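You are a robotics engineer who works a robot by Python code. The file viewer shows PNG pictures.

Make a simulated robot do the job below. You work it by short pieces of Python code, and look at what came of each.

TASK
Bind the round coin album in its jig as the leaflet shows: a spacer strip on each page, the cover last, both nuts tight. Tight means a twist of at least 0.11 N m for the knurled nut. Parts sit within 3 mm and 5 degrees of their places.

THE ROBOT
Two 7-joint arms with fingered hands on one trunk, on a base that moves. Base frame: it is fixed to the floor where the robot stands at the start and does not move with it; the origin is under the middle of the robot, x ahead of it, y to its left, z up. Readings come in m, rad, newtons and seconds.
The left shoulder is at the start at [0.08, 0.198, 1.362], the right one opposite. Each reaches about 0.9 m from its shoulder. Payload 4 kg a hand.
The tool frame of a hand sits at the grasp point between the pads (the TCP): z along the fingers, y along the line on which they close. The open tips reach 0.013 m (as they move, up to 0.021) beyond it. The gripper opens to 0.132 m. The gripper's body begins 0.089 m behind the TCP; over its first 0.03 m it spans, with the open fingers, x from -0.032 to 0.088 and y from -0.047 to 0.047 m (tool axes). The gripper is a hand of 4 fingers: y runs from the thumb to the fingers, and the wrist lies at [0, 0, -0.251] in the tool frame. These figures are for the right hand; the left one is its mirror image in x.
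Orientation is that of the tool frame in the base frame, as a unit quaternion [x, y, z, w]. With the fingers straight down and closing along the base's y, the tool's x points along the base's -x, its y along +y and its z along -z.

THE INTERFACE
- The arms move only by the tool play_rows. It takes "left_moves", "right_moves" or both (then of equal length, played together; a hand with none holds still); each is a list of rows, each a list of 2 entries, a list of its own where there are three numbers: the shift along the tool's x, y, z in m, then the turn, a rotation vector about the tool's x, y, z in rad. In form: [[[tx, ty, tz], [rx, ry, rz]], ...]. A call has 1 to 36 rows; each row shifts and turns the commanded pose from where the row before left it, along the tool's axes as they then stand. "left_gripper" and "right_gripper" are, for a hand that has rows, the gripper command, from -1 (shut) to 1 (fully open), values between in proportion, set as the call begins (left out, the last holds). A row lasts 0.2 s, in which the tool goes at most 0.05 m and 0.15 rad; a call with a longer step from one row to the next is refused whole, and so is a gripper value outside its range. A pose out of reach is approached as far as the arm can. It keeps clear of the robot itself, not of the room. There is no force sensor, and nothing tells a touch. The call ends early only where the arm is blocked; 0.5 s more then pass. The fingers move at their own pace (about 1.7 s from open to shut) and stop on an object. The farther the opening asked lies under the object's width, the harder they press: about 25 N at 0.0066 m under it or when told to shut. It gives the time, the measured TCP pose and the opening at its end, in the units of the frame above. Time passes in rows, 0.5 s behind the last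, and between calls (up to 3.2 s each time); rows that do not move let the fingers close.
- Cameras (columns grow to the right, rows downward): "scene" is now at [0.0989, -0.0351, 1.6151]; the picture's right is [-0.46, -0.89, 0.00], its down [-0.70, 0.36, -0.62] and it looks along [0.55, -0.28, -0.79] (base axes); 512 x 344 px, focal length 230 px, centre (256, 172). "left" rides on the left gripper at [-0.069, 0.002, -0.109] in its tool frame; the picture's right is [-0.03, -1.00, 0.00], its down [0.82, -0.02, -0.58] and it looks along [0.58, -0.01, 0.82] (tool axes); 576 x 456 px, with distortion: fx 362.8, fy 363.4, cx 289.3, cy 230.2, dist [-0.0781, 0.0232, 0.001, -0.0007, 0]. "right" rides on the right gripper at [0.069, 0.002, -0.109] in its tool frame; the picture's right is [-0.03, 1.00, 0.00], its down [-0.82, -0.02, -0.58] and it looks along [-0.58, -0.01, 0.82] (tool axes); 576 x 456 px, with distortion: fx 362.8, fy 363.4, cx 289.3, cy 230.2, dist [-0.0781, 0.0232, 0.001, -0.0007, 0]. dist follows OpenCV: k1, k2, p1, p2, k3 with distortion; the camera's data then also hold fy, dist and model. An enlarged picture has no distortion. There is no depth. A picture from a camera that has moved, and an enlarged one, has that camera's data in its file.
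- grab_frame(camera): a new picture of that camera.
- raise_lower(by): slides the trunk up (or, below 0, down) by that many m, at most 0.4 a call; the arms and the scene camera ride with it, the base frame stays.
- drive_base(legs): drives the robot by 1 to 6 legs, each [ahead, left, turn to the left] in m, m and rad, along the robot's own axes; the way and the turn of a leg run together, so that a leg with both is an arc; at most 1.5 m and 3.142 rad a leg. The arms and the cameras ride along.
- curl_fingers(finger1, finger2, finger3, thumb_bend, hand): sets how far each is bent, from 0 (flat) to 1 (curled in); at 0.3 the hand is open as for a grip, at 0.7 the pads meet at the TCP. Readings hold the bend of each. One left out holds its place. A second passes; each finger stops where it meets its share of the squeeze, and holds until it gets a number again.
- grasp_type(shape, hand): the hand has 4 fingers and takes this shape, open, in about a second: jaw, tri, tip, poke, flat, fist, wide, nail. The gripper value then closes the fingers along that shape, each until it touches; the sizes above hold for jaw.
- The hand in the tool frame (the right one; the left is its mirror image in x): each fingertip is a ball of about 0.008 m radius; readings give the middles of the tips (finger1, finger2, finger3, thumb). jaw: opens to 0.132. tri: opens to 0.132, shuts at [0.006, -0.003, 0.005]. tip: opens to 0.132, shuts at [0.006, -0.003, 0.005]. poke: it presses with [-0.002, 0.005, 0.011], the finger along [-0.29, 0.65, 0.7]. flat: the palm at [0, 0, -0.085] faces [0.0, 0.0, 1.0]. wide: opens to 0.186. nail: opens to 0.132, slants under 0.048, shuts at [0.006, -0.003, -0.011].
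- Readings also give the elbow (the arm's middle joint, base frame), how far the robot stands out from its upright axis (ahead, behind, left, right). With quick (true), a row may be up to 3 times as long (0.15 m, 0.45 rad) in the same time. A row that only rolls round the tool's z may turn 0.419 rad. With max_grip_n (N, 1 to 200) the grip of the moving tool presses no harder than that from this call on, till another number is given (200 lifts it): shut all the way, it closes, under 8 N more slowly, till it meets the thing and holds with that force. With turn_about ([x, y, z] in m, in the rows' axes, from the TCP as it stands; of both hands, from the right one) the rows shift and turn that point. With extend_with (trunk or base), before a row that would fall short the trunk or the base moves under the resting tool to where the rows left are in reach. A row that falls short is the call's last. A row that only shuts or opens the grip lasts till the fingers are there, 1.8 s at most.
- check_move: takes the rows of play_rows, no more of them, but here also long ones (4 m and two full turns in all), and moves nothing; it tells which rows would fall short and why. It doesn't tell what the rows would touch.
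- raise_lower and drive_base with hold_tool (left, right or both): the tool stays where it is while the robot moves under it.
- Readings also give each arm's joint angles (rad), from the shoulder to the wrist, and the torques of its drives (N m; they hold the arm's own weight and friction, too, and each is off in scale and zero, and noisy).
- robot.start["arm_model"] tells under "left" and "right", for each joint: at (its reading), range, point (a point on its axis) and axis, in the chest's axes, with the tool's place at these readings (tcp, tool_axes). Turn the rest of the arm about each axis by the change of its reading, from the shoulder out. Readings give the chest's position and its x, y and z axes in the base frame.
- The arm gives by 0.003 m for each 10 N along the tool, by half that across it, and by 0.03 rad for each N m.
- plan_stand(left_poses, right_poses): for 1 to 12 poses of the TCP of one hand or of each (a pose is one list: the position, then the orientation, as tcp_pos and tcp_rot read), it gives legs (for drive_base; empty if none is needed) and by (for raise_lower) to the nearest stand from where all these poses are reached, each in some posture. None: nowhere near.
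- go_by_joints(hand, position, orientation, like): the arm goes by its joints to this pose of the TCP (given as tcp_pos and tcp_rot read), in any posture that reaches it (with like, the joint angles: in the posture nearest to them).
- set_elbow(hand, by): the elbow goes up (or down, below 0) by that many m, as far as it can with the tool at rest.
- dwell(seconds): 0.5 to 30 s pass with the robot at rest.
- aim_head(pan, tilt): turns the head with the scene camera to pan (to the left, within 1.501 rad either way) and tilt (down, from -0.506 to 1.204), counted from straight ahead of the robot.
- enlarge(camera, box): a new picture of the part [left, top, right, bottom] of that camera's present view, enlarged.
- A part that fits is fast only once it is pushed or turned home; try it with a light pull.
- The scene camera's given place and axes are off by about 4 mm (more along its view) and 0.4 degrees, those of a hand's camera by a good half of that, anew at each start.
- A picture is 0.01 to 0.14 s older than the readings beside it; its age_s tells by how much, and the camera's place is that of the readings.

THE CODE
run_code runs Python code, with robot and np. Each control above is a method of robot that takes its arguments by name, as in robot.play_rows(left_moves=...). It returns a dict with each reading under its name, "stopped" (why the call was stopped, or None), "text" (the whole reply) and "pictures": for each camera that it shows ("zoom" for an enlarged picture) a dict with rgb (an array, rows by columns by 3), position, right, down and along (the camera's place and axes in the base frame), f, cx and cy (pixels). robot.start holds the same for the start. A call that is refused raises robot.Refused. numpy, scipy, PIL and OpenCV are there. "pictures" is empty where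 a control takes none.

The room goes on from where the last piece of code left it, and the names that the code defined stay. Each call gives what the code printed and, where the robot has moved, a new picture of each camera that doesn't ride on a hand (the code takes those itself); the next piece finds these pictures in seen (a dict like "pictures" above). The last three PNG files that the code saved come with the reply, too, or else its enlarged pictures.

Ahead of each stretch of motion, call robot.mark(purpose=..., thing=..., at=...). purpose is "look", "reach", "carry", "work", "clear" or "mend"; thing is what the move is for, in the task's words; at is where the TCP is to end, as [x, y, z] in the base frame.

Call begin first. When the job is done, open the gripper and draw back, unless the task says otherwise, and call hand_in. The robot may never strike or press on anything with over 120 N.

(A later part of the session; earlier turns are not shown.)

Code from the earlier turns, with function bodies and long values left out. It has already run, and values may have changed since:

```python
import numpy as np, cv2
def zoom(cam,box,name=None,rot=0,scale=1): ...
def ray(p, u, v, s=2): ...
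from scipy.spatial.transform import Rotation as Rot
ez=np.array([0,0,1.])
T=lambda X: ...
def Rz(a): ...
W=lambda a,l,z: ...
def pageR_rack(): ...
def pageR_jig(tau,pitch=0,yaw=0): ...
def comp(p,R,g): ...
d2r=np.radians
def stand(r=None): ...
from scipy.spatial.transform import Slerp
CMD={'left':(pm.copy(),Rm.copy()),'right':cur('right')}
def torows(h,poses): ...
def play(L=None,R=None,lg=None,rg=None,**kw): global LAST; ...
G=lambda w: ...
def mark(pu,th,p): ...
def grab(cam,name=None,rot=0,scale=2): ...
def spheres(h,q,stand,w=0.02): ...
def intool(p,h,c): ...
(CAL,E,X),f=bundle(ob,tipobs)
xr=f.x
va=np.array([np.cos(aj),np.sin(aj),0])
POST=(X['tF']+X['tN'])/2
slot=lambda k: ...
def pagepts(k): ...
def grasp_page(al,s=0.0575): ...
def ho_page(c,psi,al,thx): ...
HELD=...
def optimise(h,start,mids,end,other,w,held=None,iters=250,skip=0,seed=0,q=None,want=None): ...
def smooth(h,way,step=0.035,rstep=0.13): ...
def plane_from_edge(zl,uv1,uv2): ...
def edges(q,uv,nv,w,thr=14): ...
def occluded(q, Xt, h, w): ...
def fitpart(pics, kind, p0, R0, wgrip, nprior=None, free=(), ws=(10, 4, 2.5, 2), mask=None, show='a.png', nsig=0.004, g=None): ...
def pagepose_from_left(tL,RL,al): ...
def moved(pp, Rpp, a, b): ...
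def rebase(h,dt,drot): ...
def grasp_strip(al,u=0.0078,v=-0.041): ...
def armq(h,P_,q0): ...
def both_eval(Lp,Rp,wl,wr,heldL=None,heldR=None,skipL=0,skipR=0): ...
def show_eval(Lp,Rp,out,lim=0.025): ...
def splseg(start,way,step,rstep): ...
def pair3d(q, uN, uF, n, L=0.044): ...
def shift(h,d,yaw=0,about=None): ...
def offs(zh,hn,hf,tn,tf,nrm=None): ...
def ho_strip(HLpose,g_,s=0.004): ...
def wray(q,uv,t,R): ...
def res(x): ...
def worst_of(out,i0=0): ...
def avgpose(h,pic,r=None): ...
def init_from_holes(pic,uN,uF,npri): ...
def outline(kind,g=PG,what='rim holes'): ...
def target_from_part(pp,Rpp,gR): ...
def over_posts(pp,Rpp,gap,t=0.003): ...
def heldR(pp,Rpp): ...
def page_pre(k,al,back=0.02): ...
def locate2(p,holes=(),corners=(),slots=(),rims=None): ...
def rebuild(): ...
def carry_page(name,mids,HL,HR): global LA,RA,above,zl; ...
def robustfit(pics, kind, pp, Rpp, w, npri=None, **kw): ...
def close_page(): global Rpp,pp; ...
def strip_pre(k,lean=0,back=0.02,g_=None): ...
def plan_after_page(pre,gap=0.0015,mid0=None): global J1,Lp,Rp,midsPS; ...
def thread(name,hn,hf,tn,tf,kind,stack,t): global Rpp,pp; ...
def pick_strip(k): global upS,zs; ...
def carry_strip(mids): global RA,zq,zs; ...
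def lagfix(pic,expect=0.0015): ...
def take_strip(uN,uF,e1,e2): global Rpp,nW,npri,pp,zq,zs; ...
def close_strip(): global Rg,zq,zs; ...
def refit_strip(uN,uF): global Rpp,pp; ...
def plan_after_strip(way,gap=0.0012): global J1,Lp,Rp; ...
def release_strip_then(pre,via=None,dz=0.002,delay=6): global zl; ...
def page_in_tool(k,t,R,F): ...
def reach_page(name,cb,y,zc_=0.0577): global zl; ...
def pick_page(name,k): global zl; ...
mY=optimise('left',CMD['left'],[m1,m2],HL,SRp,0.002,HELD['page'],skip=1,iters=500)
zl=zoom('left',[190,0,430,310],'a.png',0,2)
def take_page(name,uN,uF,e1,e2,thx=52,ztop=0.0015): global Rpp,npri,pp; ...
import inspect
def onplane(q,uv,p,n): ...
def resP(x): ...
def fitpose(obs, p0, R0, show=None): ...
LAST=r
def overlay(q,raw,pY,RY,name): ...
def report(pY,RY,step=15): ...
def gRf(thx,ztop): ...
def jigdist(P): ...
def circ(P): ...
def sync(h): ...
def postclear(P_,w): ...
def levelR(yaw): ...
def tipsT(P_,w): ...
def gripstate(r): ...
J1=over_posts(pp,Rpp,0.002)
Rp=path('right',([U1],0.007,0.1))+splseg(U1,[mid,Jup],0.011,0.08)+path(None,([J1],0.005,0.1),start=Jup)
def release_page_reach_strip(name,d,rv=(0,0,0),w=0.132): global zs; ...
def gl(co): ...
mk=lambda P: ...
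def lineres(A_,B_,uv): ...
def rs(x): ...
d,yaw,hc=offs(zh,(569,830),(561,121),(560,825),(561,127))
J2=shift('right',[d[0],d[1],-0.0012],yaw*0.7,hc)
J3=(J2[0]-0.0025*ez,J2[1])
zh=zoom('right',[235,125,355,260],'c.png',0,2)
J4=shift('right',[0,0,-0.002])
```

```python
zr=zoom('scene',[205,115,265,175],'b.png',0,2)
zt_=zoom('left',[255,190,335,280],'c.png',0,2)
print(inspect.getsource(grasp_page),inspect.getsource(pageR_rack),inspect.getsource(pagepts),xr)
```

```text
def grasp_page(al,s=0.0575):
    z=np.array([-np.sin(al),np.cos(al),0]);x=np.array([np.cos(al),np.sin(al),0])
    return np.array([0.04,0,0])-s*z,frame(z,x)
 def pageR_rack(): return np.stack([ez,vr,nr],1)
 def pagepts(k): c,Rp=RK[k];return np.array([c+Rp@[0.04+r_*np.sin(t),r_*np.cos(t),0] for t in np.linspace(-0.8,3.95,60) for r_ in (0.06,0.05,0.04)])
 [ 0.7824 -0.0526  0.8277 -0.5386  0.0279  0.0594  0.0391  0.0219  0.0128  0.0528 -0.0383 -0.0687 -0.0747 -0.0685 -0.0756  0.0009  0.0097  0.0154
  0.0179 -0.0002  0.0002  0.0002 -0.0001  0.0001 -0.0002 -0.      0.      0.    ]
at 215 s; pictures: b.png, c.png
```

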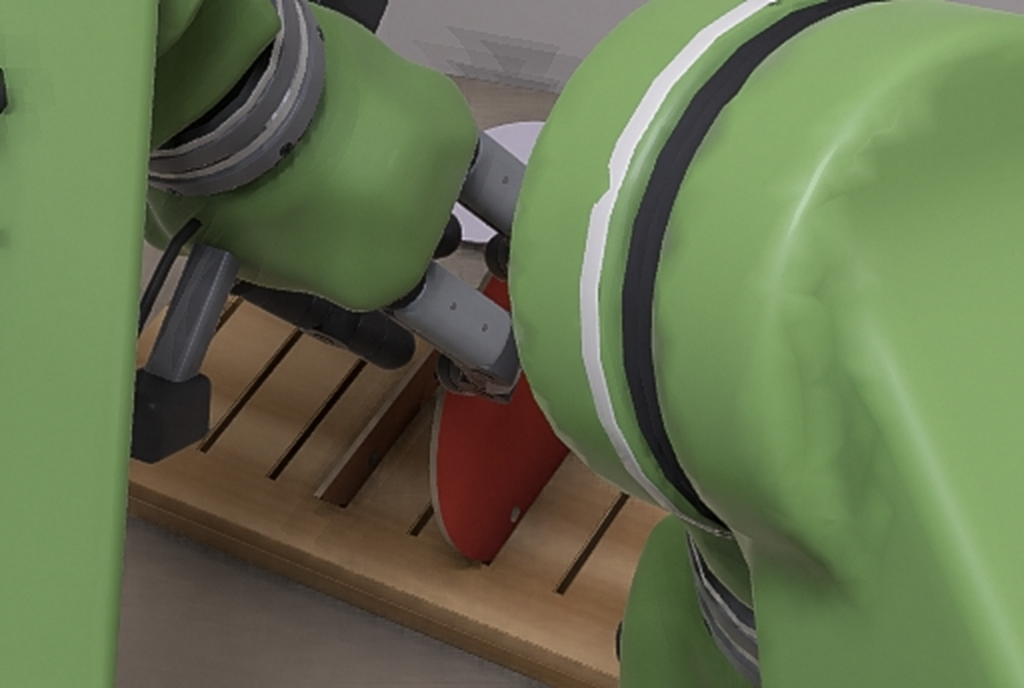

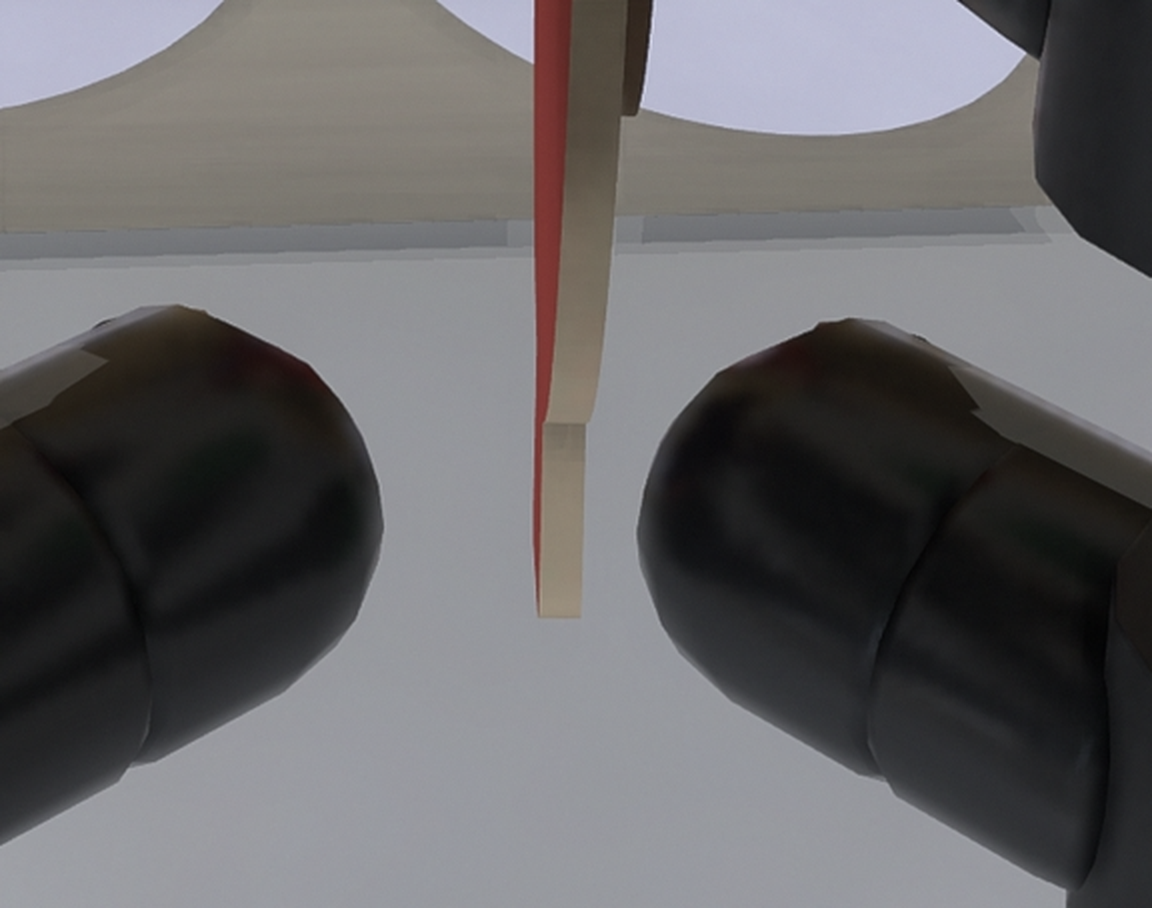

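```python
t,R,F=locate2(zl,holes=[(5,-1,-1,(841,173)),(0,-1,1,(64,120)),(0,1,1,(131,316))],corners=[(5,-1,(914,41))],slots=[(2,-1,(360,9)),(2,1,(396,391)),(1,1,(272,383)),(4,-1,(707,33)),(4,1,(641,409)),(6,-1,(1057,57)),(6,1,(889,427)),(7,1,(1013,436))],rims={3:[(540,19),(543,100),(543,250),(541,400),(537,550),(531,680),(526,745)]})
cb,nb,y=page_in_tool(3,t,R,F)
qL=intool(zt_,'left',CAL['left']);o,d_=ray(qL,560,617);c_,Rk=F[3]
for s_ in np.arange(0.15,0.22,0.005):
    u=Rk.T@(t+R@(o+d_*s_)-c_);print(round(s_,3),round(np.degrees(np.arctan2(u[1],0.04-u[0]))),round(np.hypot(u[1],0.04-u[0]),4),'px for 2.5mm',round(2*qL['f']*0.0025/s_,1))
```

```text
corr [-0.3  0.4  1.8  1.   0.  -0.6] lean change {3: np.float64(-0.8)} rms 0.59
centre [-0.0029 -0.0029  0.0881] normal [-0.0082 -0.9999  0.0132] y at rim -0.0036578709803012136
0.15 -170 0.085 px for 2.5mm 61.0
0.155 -173 0.0824 px for 2.5mm 59.1
0.16 -176 0.0799 px for 2.5mm 57.2
0.165 -179 0.0778 px for 2.5mm 55.5
0.17 177 0.0758 px for 2.5mm 53.8
0.175 174 0.0742 px for 2.5mm 52.3
0.18 170 0.0729 px for 2.5mm 50.9
0.185 166 0.0719 px for 2.5mm 49.5
0.19 162 0.0712 px for 2.5mm 48.2
0.195 158 0.0709 px for 2.5mm 46.9
0.2 154 0.0709 px for 2.5mm 45.8
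0.205 150 0.0713 px for 2.5mm 44.7
0.21 146 0.072 px for 2.5mm 43.6
0.215 142 0.0731 px for 2.5mm 42.6
0.22 138 0.0745 px for 2.5mm 41.6
at 215 s; pictures: none, as the robot has not moved
```

```python
def rows1(a,b): 
    return [(a[1].T@(b[0]-a[0])).tolist(),Rot.from_matrix(a[1].T@b[1]).as_rotvec().tolist()]
for thx in(70,74,78,82):
    gR=gRf(thx,0.0005);Rp_=pageR_jig(0);J=comp(POST+0.005*ez,Rp_,gR);HL,HR=ho_page(W(0.02,0.11,0.93),d2r(20),d2r(62),d2r(thx))
    ab=(HR[0]+0.035*ez,HR[1]);Jup=(J[0]+0.03*ez,J[1]);Jd=(J[0]-0.012*ez,J[1]);seq=[CMD['right'],ab,HR,Jup,J,Jd]
    c=robot.check_move(right_moves=[rows1(a,b) for a,b in zip(seq,seq[1:])])
    print(thx,c['text'].split('\n')[0][:300]);print('   ',armq('right',HR,LAST['right_joint angles']),armq('right',Jup,[-0.56,-0.05,1.3,0.55,2.33,2.29,-2.9]),armq('right',J,[-0.56,-0.05,1.3,0.55,2.33,2.29,-2.9]))
```

```text
70 every row is in reach
    [-0.7279  0.4712  0.9836  0.4189  2.2378  2.3922 -2.1893] [-0.5894 -0.0758  1.4644  0.4377  2.2967  2.307  -3.002 ] [-0.5896 -0.0747  1.3276  0.5517  2.3201  2.2709 -2.9779]
74 every row is in reach
    [-0.7279  0.4702  0.9968  0.4001  2.2466  2.3799 -2.2504] [-0.5894 -0.0787  1.5822  0.2582  2.3663  2.1987 -3.002 ] [-0.5894 -0.0884  1.4163  0.4336  2.3664  2.1985 -3.002 ]
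78 every row is in reach
    [-0.7279  0.4694  1.0095  0.3815  2.2551  2.3678 -2.3117] None [-0.5895 -0.0893  1.5516  0.2242  2.436   2.0808 -3.002 ]
82 right hand would fall short: row 3 (row 3: joint 3, 4, 7 at its end (1 is at the shoulder); short by 0.009 m and 0.052 rad; another posture of the arm reaches the last pose; with extend_with the robot looks for a place from which the rows are in reach)
    [-0.7279  0.4689  1.0219  0.3631  2.2634  2.3559 -2.3733] None None
at 215 s; pictures: scene
```

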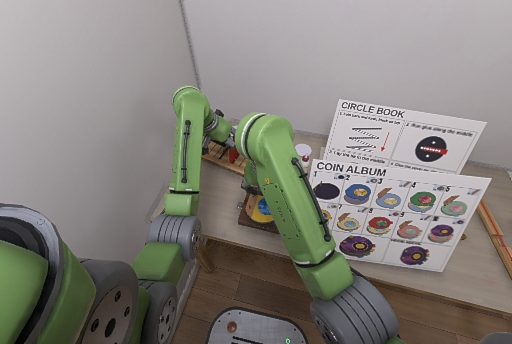

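```python
reach_page('red page',cb,y)
```

```text
left T [0.1678 0.1591 0.9142] err mm [ 0.2 -4.  -0.3] deg [ 0.12 -0.12  0.05] w 0.0056 q [0.126, 0.14, 0.71, 1.262, 0.92, -2.051, -1.171]
t 216.5 chest [0.1325, 0.0161, 1.2595]
at 217 s; pictures: scene, a.png
```

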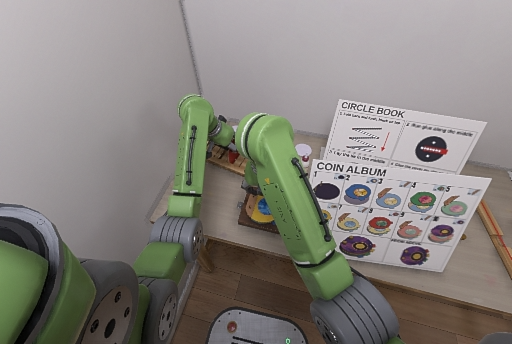

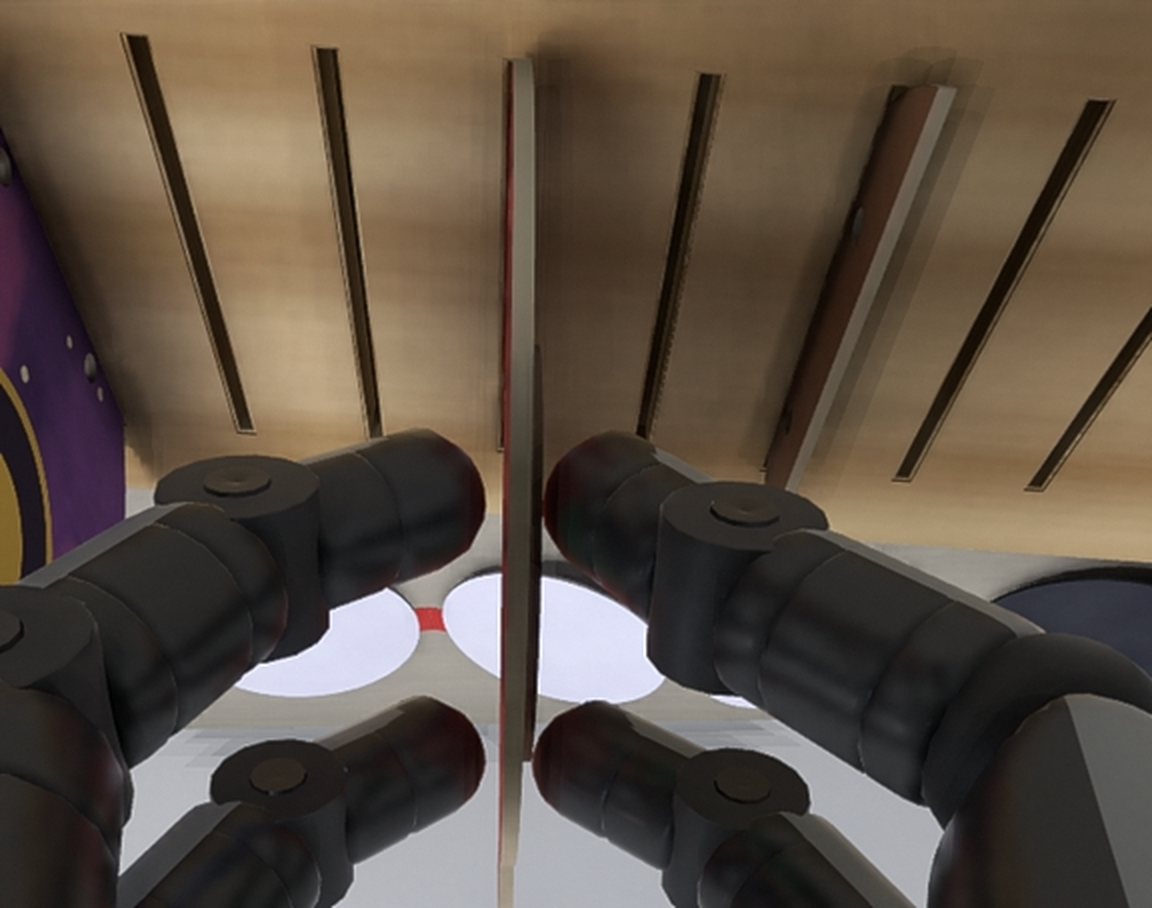

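```python
pick_page('red page',3)
HL,HR=ho_page(W(0.02,0.11,0.93),d2r(20),d2r(62),d2r(72))
SRp=spheres('right',LAST['right_joint angles'],stand(),0.04)
m=optimise('left',CMD['left'],list(mY),HL,SRp,0.002,HELD['page'],skip=1,iters=500)
Lp=smooth('left',m+[HL],0.032,0.125);print(len(Lp),worst_of(both_eval(Lp,[CMD['right']]*len(Lp),0.002,0.04,HELD['page'],None)))
print([np.round(T(p[0]),3) for p in m])
```

```text
left T [0.1677 0.1591 0.9143] err mm [ 0.1 -4.  -0.2] deg [ 0.12 -0.12  0.05] w 0.0001 q [0.126, 0.14, 0.71, 1.264, 0.92, -2.051, -1.173]
t 217.7 chest [0.1324, 0.0161, 1.2595]
[[-0.0172, 0.0065, 0.0042], [0.0179, 0.0048, 0.0034], [0.0175, -0.0055, 0.0029], [-0.0186, -0.0048, 0.0052]]
left T [0.1671 0.1627 0.9412] err mm [-0.3 -2.  -1.3] deg [ 0.1  -0.11  0.16] w 0.0001 q [0.131, 0.14, 0.78, 1.236, 0.958, -2.112, -1.131]
t 218.9 chest [0.1324, 0.0165, 1.2663]
499 cost 0.0076 rows 12.7 {'htable': 0.043, 'hpages': 0.042, 'hrack': 0.018, 'arms': 0.033, 'col': 0.018}
{'Lhrack': 0.02, 'Larms': 0.032, 'Lcol': 0.017, 'Rq6': 0.034}
17 0.017
[array([0.155, 0.127, 0.965]), array([-0.003,  0.199,  1.098])]
at 219 s; pictures: scene, a.png
```

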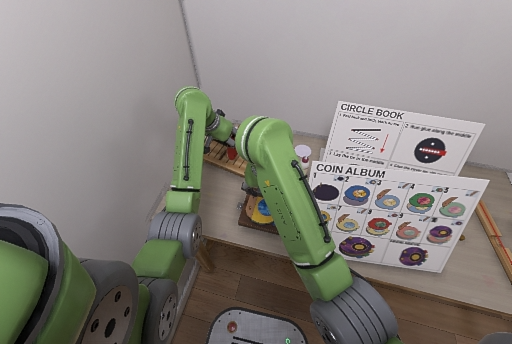

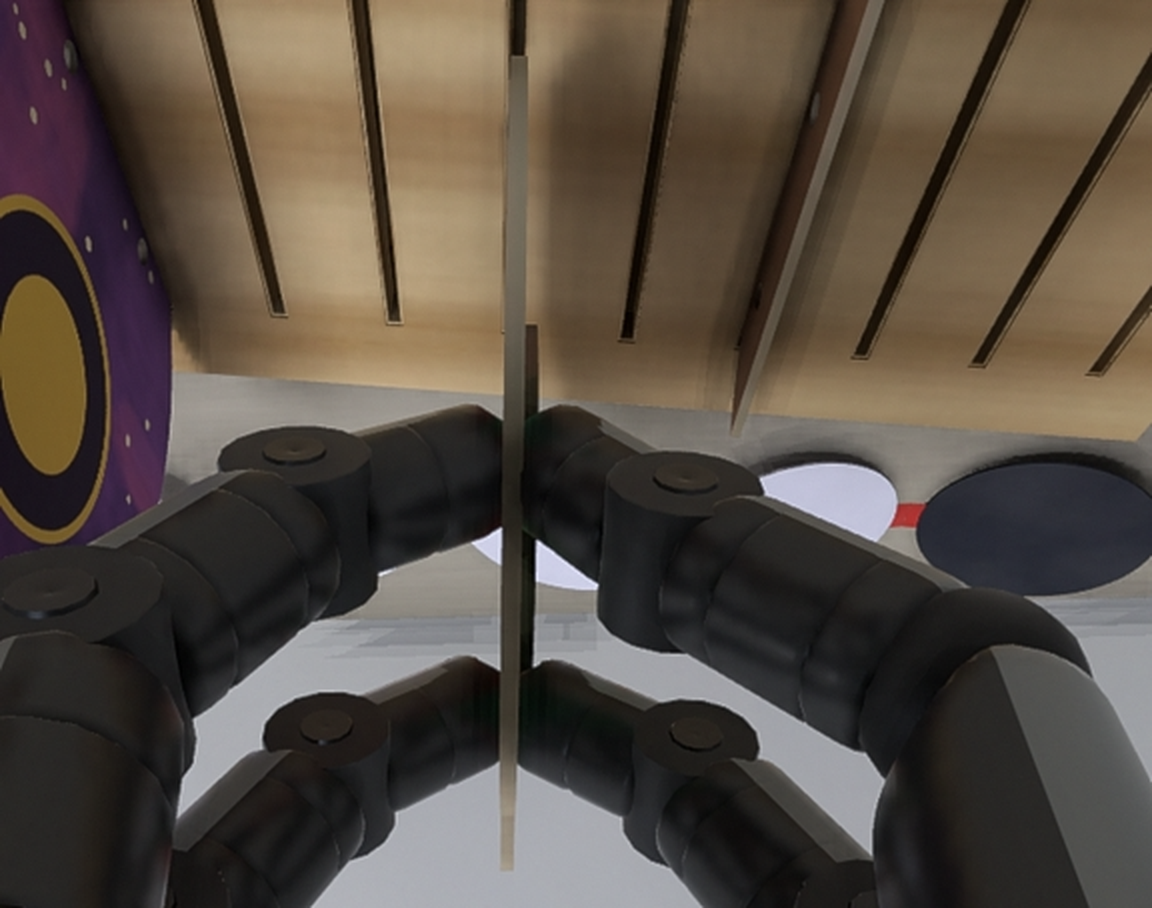

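```python
ab=(HR[0]+0.035*ez,HR[1])
Rt_=smooth('right',[((CMD['right'][0]+ab[0])/2+0.012*ez+0.01*va,Slerp([0,1],Rot.from_matrix([CMD['right'][1],HR[1]]))(0.5).as_matrix()),ab],0.018,0.1)+[HR]
out=both_eval(Lp+[HL]*len(Rt_),[CMD['right']]*len(Lp)+Rt_,0.002,0.132);wv=worst_of(out,len(Lp));print(out[-1][3])
if wv>0.009:
    print(carry_page('red page',m,HL,HR));zl=zoom('left',[190,0,430,310],'a.png',0,2)
```

```text
{'Larms': 0.015, 'Rleaf': 0.038, 'Rq6': 0.034}
[-0.7274  0.4659  0.959   0.4445  2.2435  2.3843 -2.2191]
{'Lhrack': 0.02, 'Larms': 0.032, 'Lcol': 0.017, 'Rq6': 0.034}
left T [-0.0322  0.0868  0.9282] err mm [ 0.6 -4.  -1.8] deg [ 0.   -0.11  0.03] w 0.0001 q [-0.806, -0.621, 0.201, 2.005, -1.203, -1.306, -1.22]
t 223.5 chest [0.1311, 0.0168, 1.2647]
right T [0.0187 0.1113 0.9669] err mm [-0.8  1.6 -0.1] deg [-0.07  0.68  0.02] w 0.1318 q [-0.728, 0.518, 1.005, 0.393, 2.169, 2.487, -2.293]
t 225.5 chest [0.1328, 0.0169, 1.2678]
True
at 226 s; pictures: scene, b.png, a.png
```

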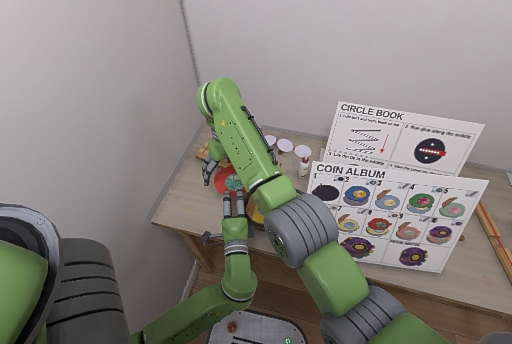

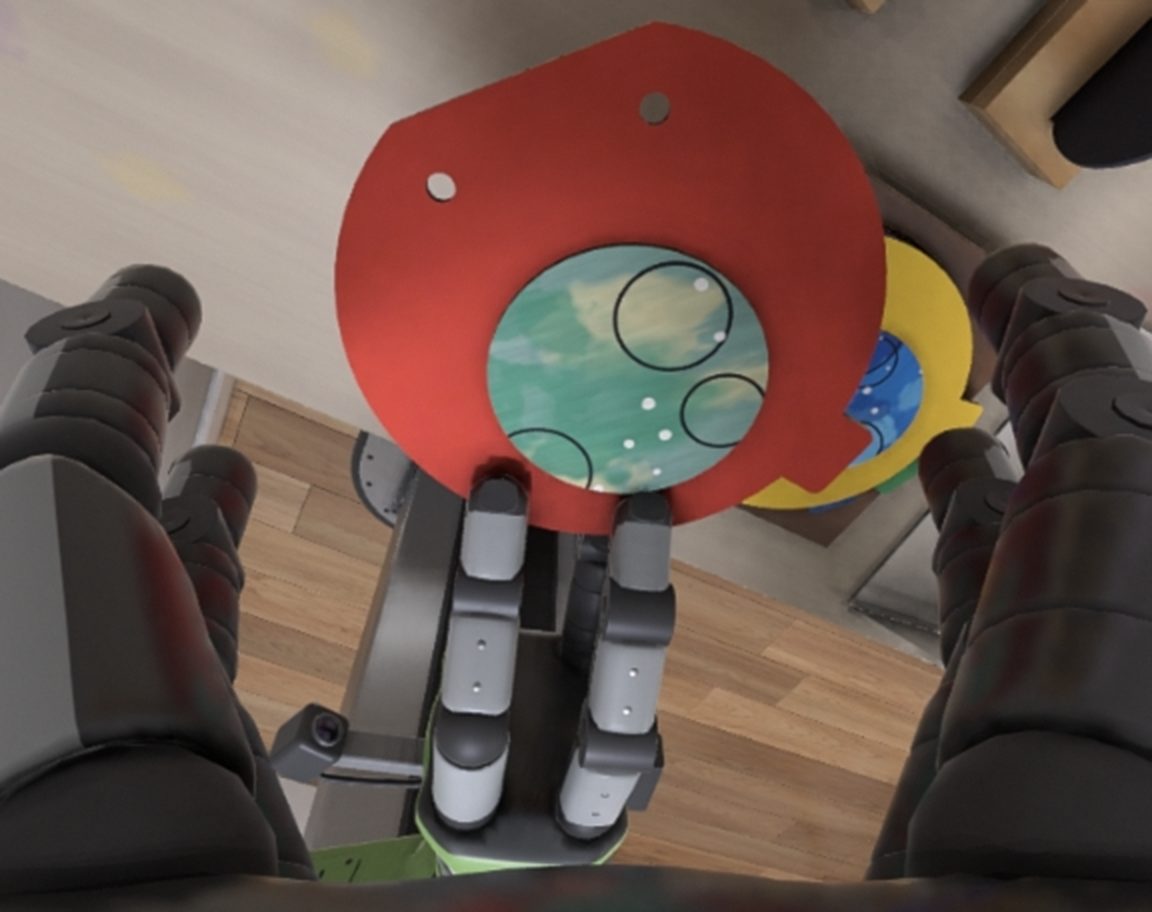

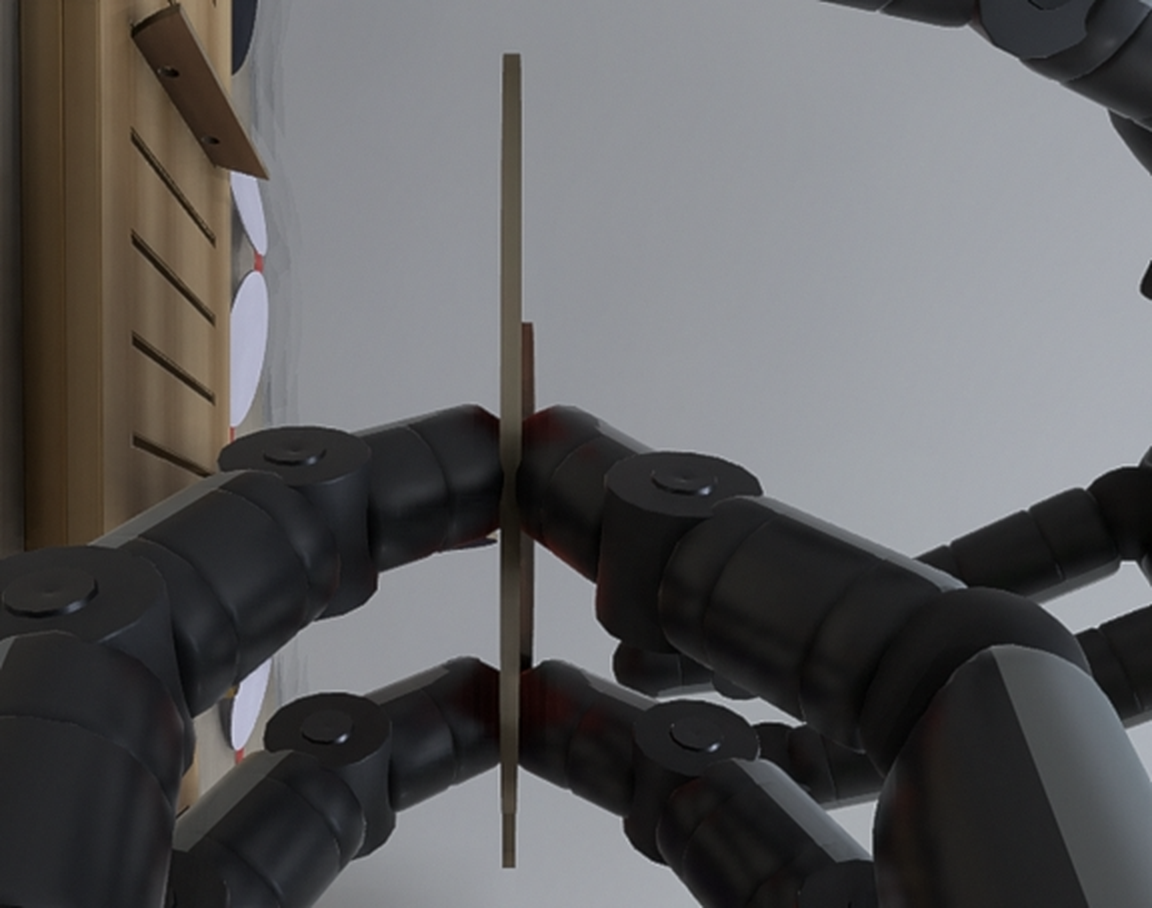

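```python
o,n=plane_from_edge(zl,(511,54),(509,866));RL=avgpose('left',zl)[1];npri=avgpose('right',RA)[1].T@RL@n
p0,R0p=init_from_holes(RA,(441,186),(654,107),npri)
pp,Rpp,g=robustfit([RA],'page',p0,R0p,0.132,npri,nsig=0.008);print(pp+0.04*Rpp[:,0],Rpp[:,2],npri)
qT=intool(RA,'right',CAL['right'])
for uv in[(846,412),(874,432),(818,493),(781,477)]:
    u=Rpp.T@(onplane(qT,uv,pp,Rpp[:,2])-pp);print('tab',round(np.degrees(np.arctan2(u[1],0.04-u[0])),1),round(np.hypot(u[1],0.04-u[0]),4))
```

```text
fit n [148] med res 0.37 inliers 0.94 {}
[-0.0027  0.0058  0.0372] [-0.007  -0.0149 -0.9999] [-0.0055 -0.0213 -0.9998]
tab 129.7 0.0607
tab 131.7 0.0703
tab 149.1 0.0713
tab 151.7 0.0601
at 226 s; pictures: b.png
```

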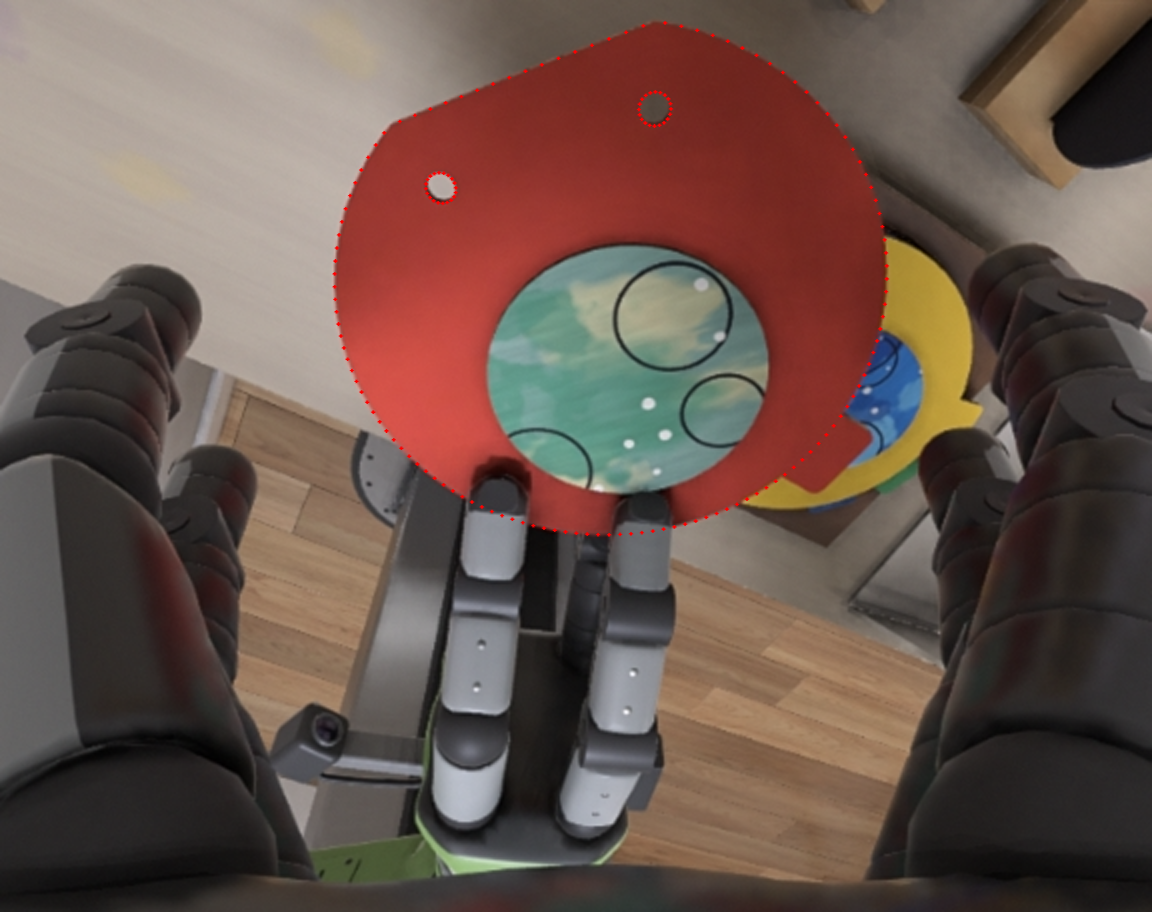

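```python
ok=take_page('red page',(441,186),(654,107),(511,54),(509,866),73.5,0.001);print(ok)
if ok:gripstate(LAST)
```

```text
fit n [148] med res 0.37 inliers 0.94 {}
centre [-0.0027  0.0058  0.0372] n [-0.007  -0.0149 -0.9999] [-0.0055 -0.0213 -0.9998]
right T [0.0206 0.1039 0.9287] err mm [ 0.1  0.2 -0.7] deg [-0.12  0.23 -0.09] w 0.1318 q [-0.724, 0.45, 0.955, 0.468, 2.218, 2.391, -2.257]
t 227.0 chest [0.1308, 0.0177, 1.2682]
fit n [149] med res 0.4 inliers 0.94 {}
centre [-0.0013 -0.0013 -0.0003] n [ 0.007  -0.0001 -1.    ]
right T [0.0206 0.1041 0.9286] err mm [ 0.1  0.4 -0.8] deg [-0.11  0.12 -0.09] w 0.1099 q [-0.724, 0.45, 0.955, 0.469, 2.22, 2.391, -2.255]
t 228.7 chest [0.1308, 0.0178, 1.2682]
[[0.0178, 0.0608, 0.006], [-0.0183, 0.0604, 0.0056], [-0.018, -0.0641, 0.0049], [0.0194, -0.0635, 0.0062]]
fit n [123] med res 0.58 inliers 0.9 {}
[ 0.0369 -0.0124 -0.0013] centre [-0.0014 -0.001  -0.0014] n [-0.0004 -0.007  -1.    ]
True
  polar 89 r 0.0647 ball below mid-plane mm 6.6
  polar 122 r 0.0637 ball below mid-plane mm 6.1
  polar 272 r 0.0653 ball below mid-plane mm 4.6
  polar 305 r 0.0659 ball below mid-plane mm 5.9
at 229 s; pictures: scene, a.png, b.png
```

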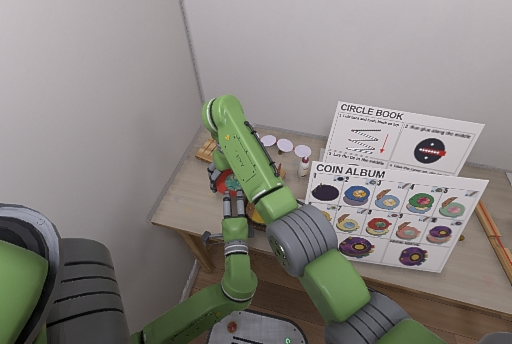

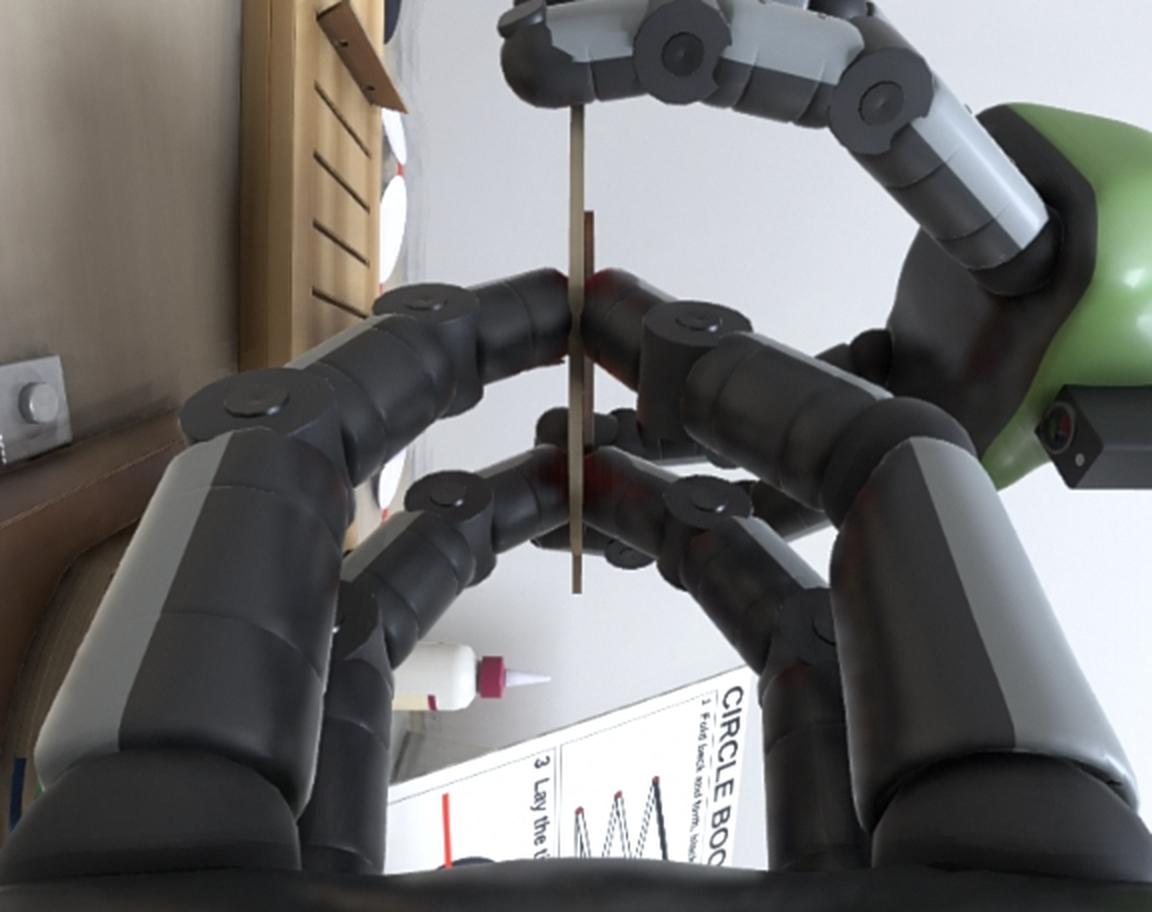

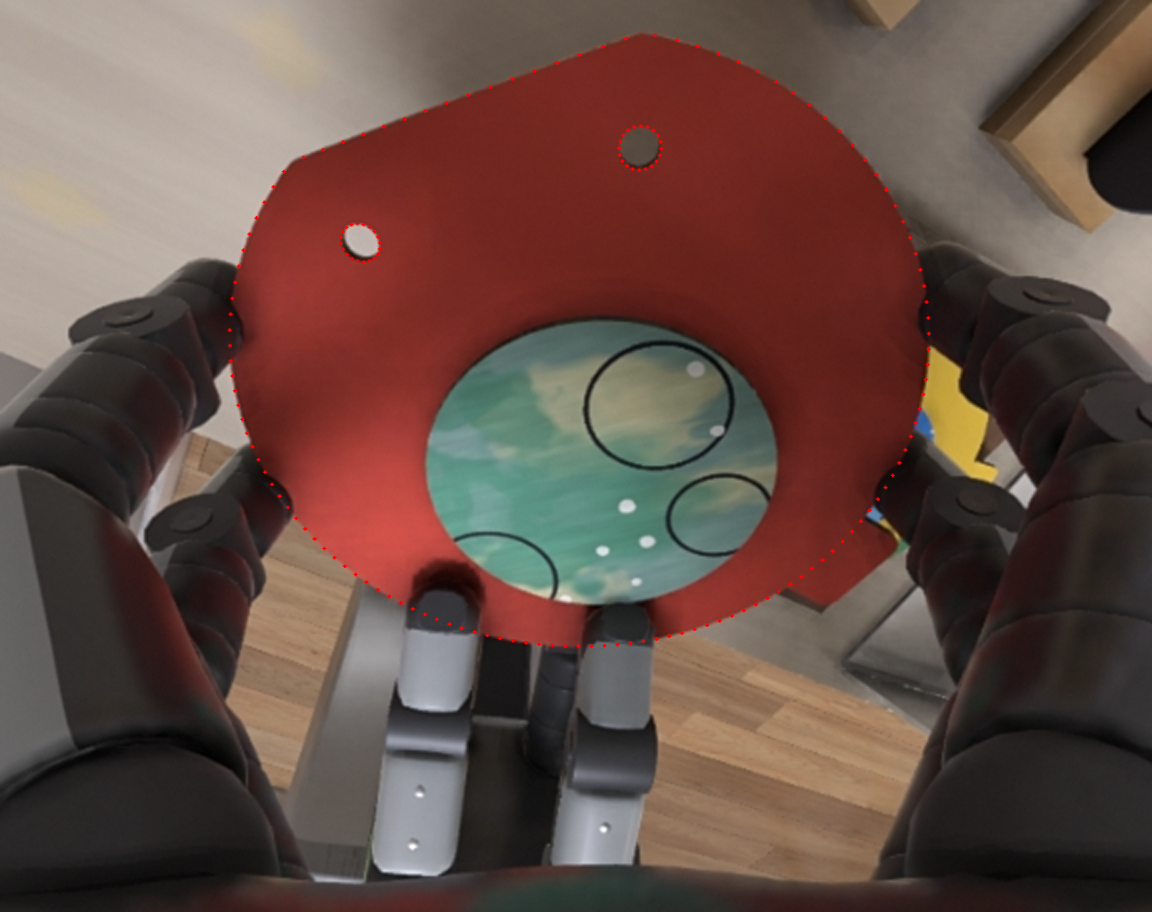

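```python
plan_after_page(strip_pre(5),gap=0.0035,mid0=midsPS[0])
out=both_eval(Lp,Rp,0.010,0.111,None,HELD['Rpage'])
print([np.round(o[3],2).tolist() for o in out[6:20]])
print([round(postclear(P_,0.11)*1e3) for P_ in Rp])
```

```text
[-0.582  -0.0662  1.3445  0.4821  2.3686  2.2038 -3.002 ]
199 cost 0.0072 rows 12.1 {'rack': 0.044, 'arms': 0.042, 'col': 0.028}
{'Lrack': 0.011, 'Larms': 0.029, 'Lcol': 0.028, 'Lq6': 0.04, 'Rjig': 0.02, 'Rcoin': 0.036, 'Rhjig': 0.012}
24 every row is in reach
[[-0.72, 0.44, 0.96, 0.48, 2.22, 2.39, -2.26], [-0.71, 0.39, 1.02, 0.46, 2.22, 2.4, -2.37], [-0.69, 0.35, 1.09, 0.45, 2.22, 2.41, -2.49], [-0.67, 0.3, 1.15, 0.45, 2.22, 2.41, -2.6], [-0.66, 0.24, 1.2, 0.44, 2.22, 2.41, -2.7], [-0.64, 0.18, 1.25, 0.44, 2.23, 2.4, -2.8], [-0.63, 0.12, 1.3, 0.45, 2.25, 2.38, -2.9], [-0.61, 0.05, 1.33, 0.47, 2.26, 2.36, -2.99], [-0.6, -0.03, 1.48, 0.32, 2.35, 2.23, -3.0], [-0.59, -0.04, 1.47, 0.33, 2.36, 2.21, -3.0], [-0.59, -0.06, 1.46, 0.35, 2.38, 2.19, -2.99], [-0.58, -0.07, 1.45, 0.36, 2.39, 2.17, -2.98], [-0.58, -0.07, 1.44, 0.36, 2.4, 2.16, -2.97], [-0.58, -0.07, 1.42, 0.37, 2.41, 2.14, -2.96]]
[63, 63, 63, 63, 63, 63, 63, 67, 71, 74, 74, 64, 55, 46, 38, 32, 28, 24, 23, 22, 22, 22, 22, 22]
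at 229 s; pictures: scene
```

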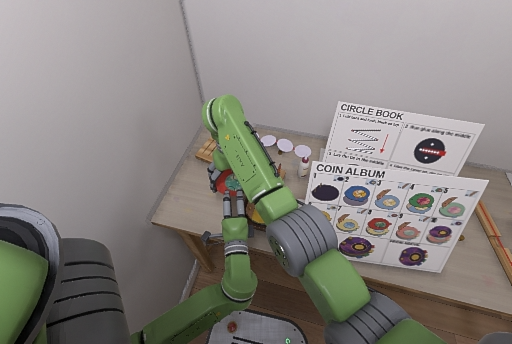

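```python
Rp=[(P_[0],Rz(-d2r(5)*np.clip((i-9)/5,0,1)*np.clip((P_[0][2]-J1[0][2]-0.004)/0.03,0,1))@P_[1]) for i,P_ in enumerate(Rp)]
out=both_eval(Lp,Rp,0.010,0.111,None,HELD['Rpage']);wv=worst_of(out,6);print([np.round(o[3][[2,3,6]],2).tolist() for o in out[11:20]])
c=robot.check_move(left_moves=torows('left',Lp),right_moves=torows('right',Rp))['text'].split('\n')[0];print(c)
assert wv>0.009 and c.startswith('every')
mark('carry','red page',J1[0]);r=play(Lp,Rp,lg=G(0.010))
Rg=grab('right');pp,Rpp,g=fitpart([Rg],'page',pp,Rpp,r['right_grip_width'],None,ws=(4,3,2),show='b.png');print(pp,'centre',pp+0.04*Rpp[:,0],'n',Rpp[:,2]);gripstate(r)
zh=zoom('right',[160,35,345,155],'c.png',0,2);zs=zoom('left',[185,125,405,350],'a.png',0,2)
```

```text
{'Lrack': 0.011, 'Larms': 0.029, 'Lcol': 0.028, 'Lq6': 0.04, 'Rjig': 0.02, 'Rcoin': 0.035, 'Rhjig': 0.012}
[[1.25, 0.45, -2.77], [1.29, 0.47, -2.85], [1.32, 0.49, -2.92], [1.35, 0.51, -2.99], [1.34, 0.52, -3.0], [1.36, 0.5, -3.0], [1.37, 0.48, -3.0], [1.37, 0.46, -3.0], [1.36, 0.47, -3.0]]
every row is in reach
left T [0.1415 0.2105 0.8566] err mm [-1.8 -4.2 -0.4] deg [-0.17 -0.05  0.13] w 0.0094 q [0.157, 0.319, 0.524, 1.077, 0.843, -2.187, -1.192]
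right T [0.0019 0.0028 0.8579] err mm [ 1.1  0.9 -0.2] deg [-0.02  0.28  0.05] w 0.109 q [-0.585, -0.058, 1.26, 0.567, 2.358, 2.22, -3.011]
t 234.9 chest [0.1332, 0.0156, 1.2813]
fit n [128] med res 0.43 inliers 0.81 {}
[ 0.0367 -0.0128 -0.0013] centre [-0.0015 -0.0011 -0.0017] n [ 0.0068 -0.0119 -0.9999]
  polar 89 r 0.0637 ball below mid-plane mm 6.7
  polar 122 r 0.0636 ball below mid-plane mm 6.9
  polar 272 r 0.0652 ball below mid-plane mm 4.7
  polar 305 r 0.0652 ball below mid-plane mm 5.1
at 235 s; pictures: scene, b.png, c.png, a.png
```

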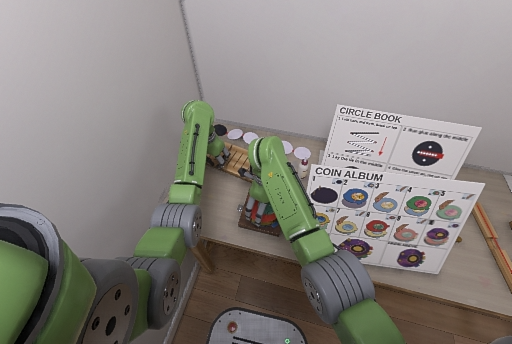

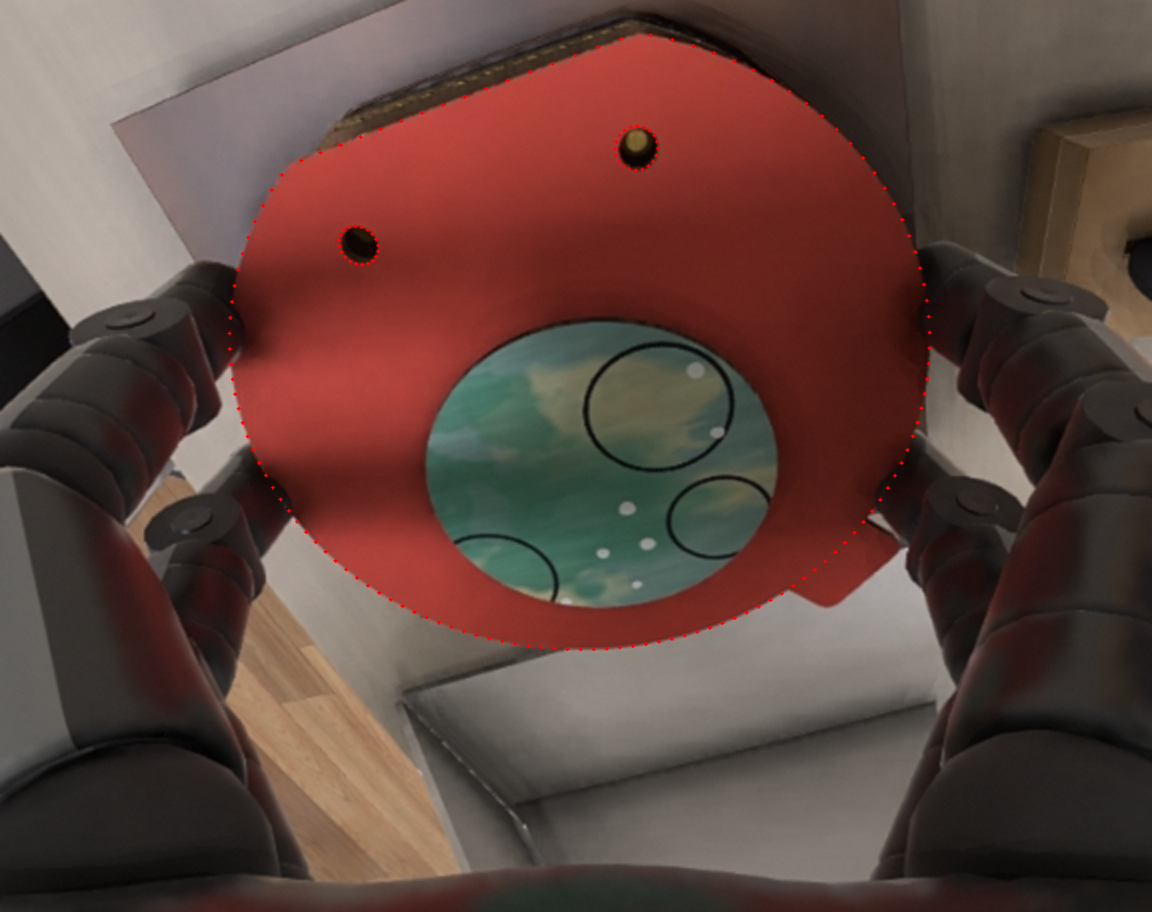

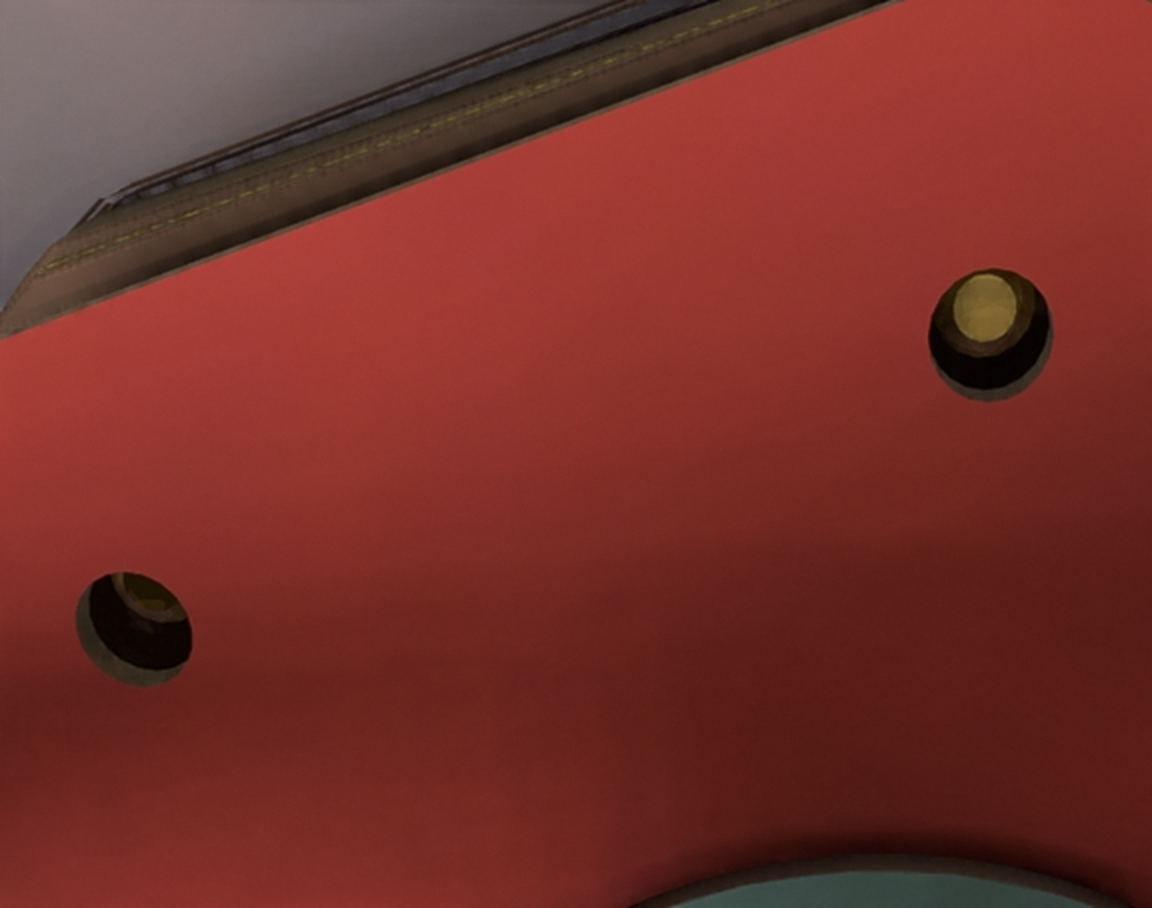

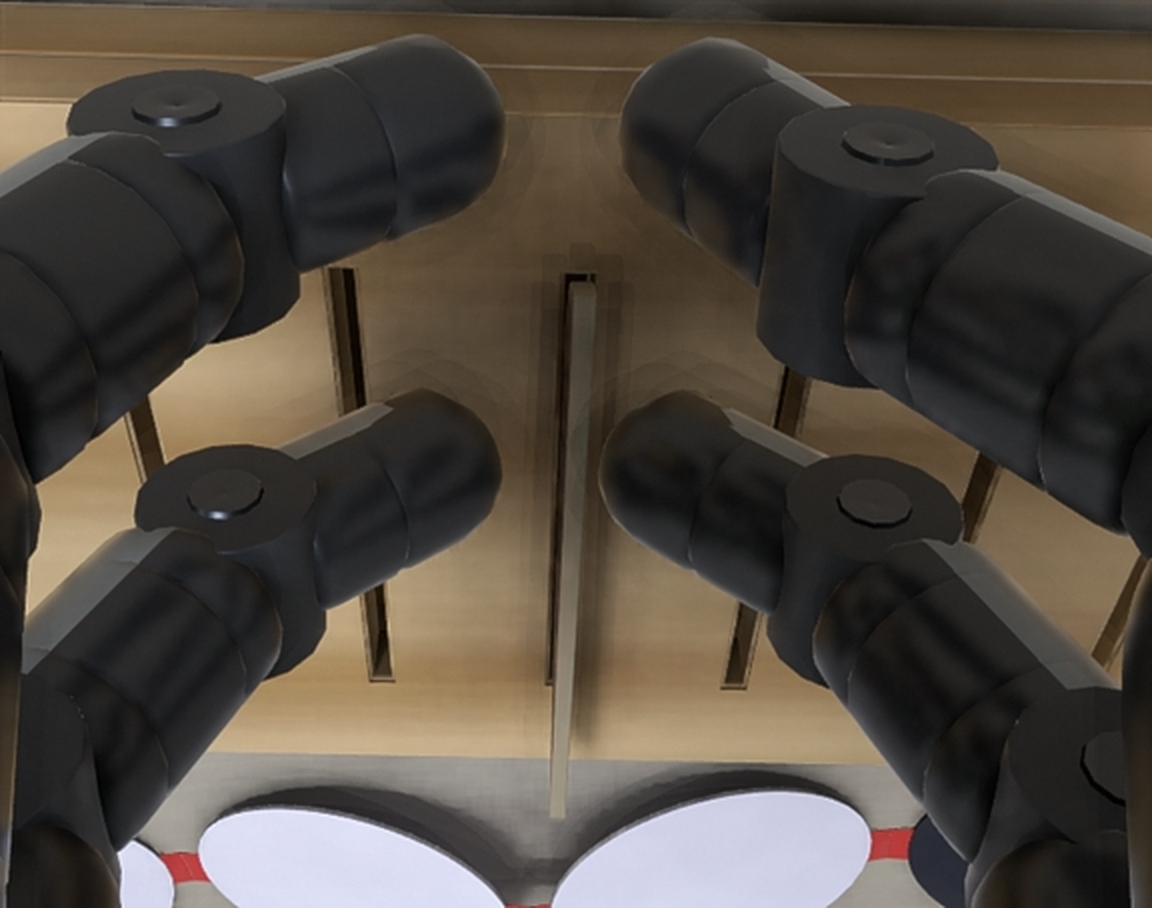

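```python
d,yaw,hc=offs(zh,(135,629),(991,335),(154,580),(985,307));print(d)
```

```text
holes [ 0.0304 -0.0335 -0.0012] [ 0.0431  0.0086 -0.0017] 
offset mm [ 0.3375  0.7584 -5.1014] [ 0.1166  0.1221 -5.1014] yaw deg -0.88
[ 0.0002  0.0004 -0.0051]
at 235 s; pictures: none, as the robot has not moved
```

```python
J2=shift('right',[d[0],d[1],-0.0025],yaw*0.8,hc);J3=(J2[0]-0.003*ez,J2[1])
mark('carry','red page',J3[0]);r=play(None,[J2,J3])
zh=zoom('right',[160,35,345,155],'c.png',0,2)
```

```text
right T [0.0012 0.0024 0.8528] err mm [0.5 0.2 0.2] deg [-0.07  0.38  0.24] w 0.109 q [-0.585, -0.051, 1.239, 0.571, 2.367, 2.206, -2.991]
t 235.7 chest [0.1334, 0.0156, 1.2813]
at 236 s; pictures: scene, c.png
```

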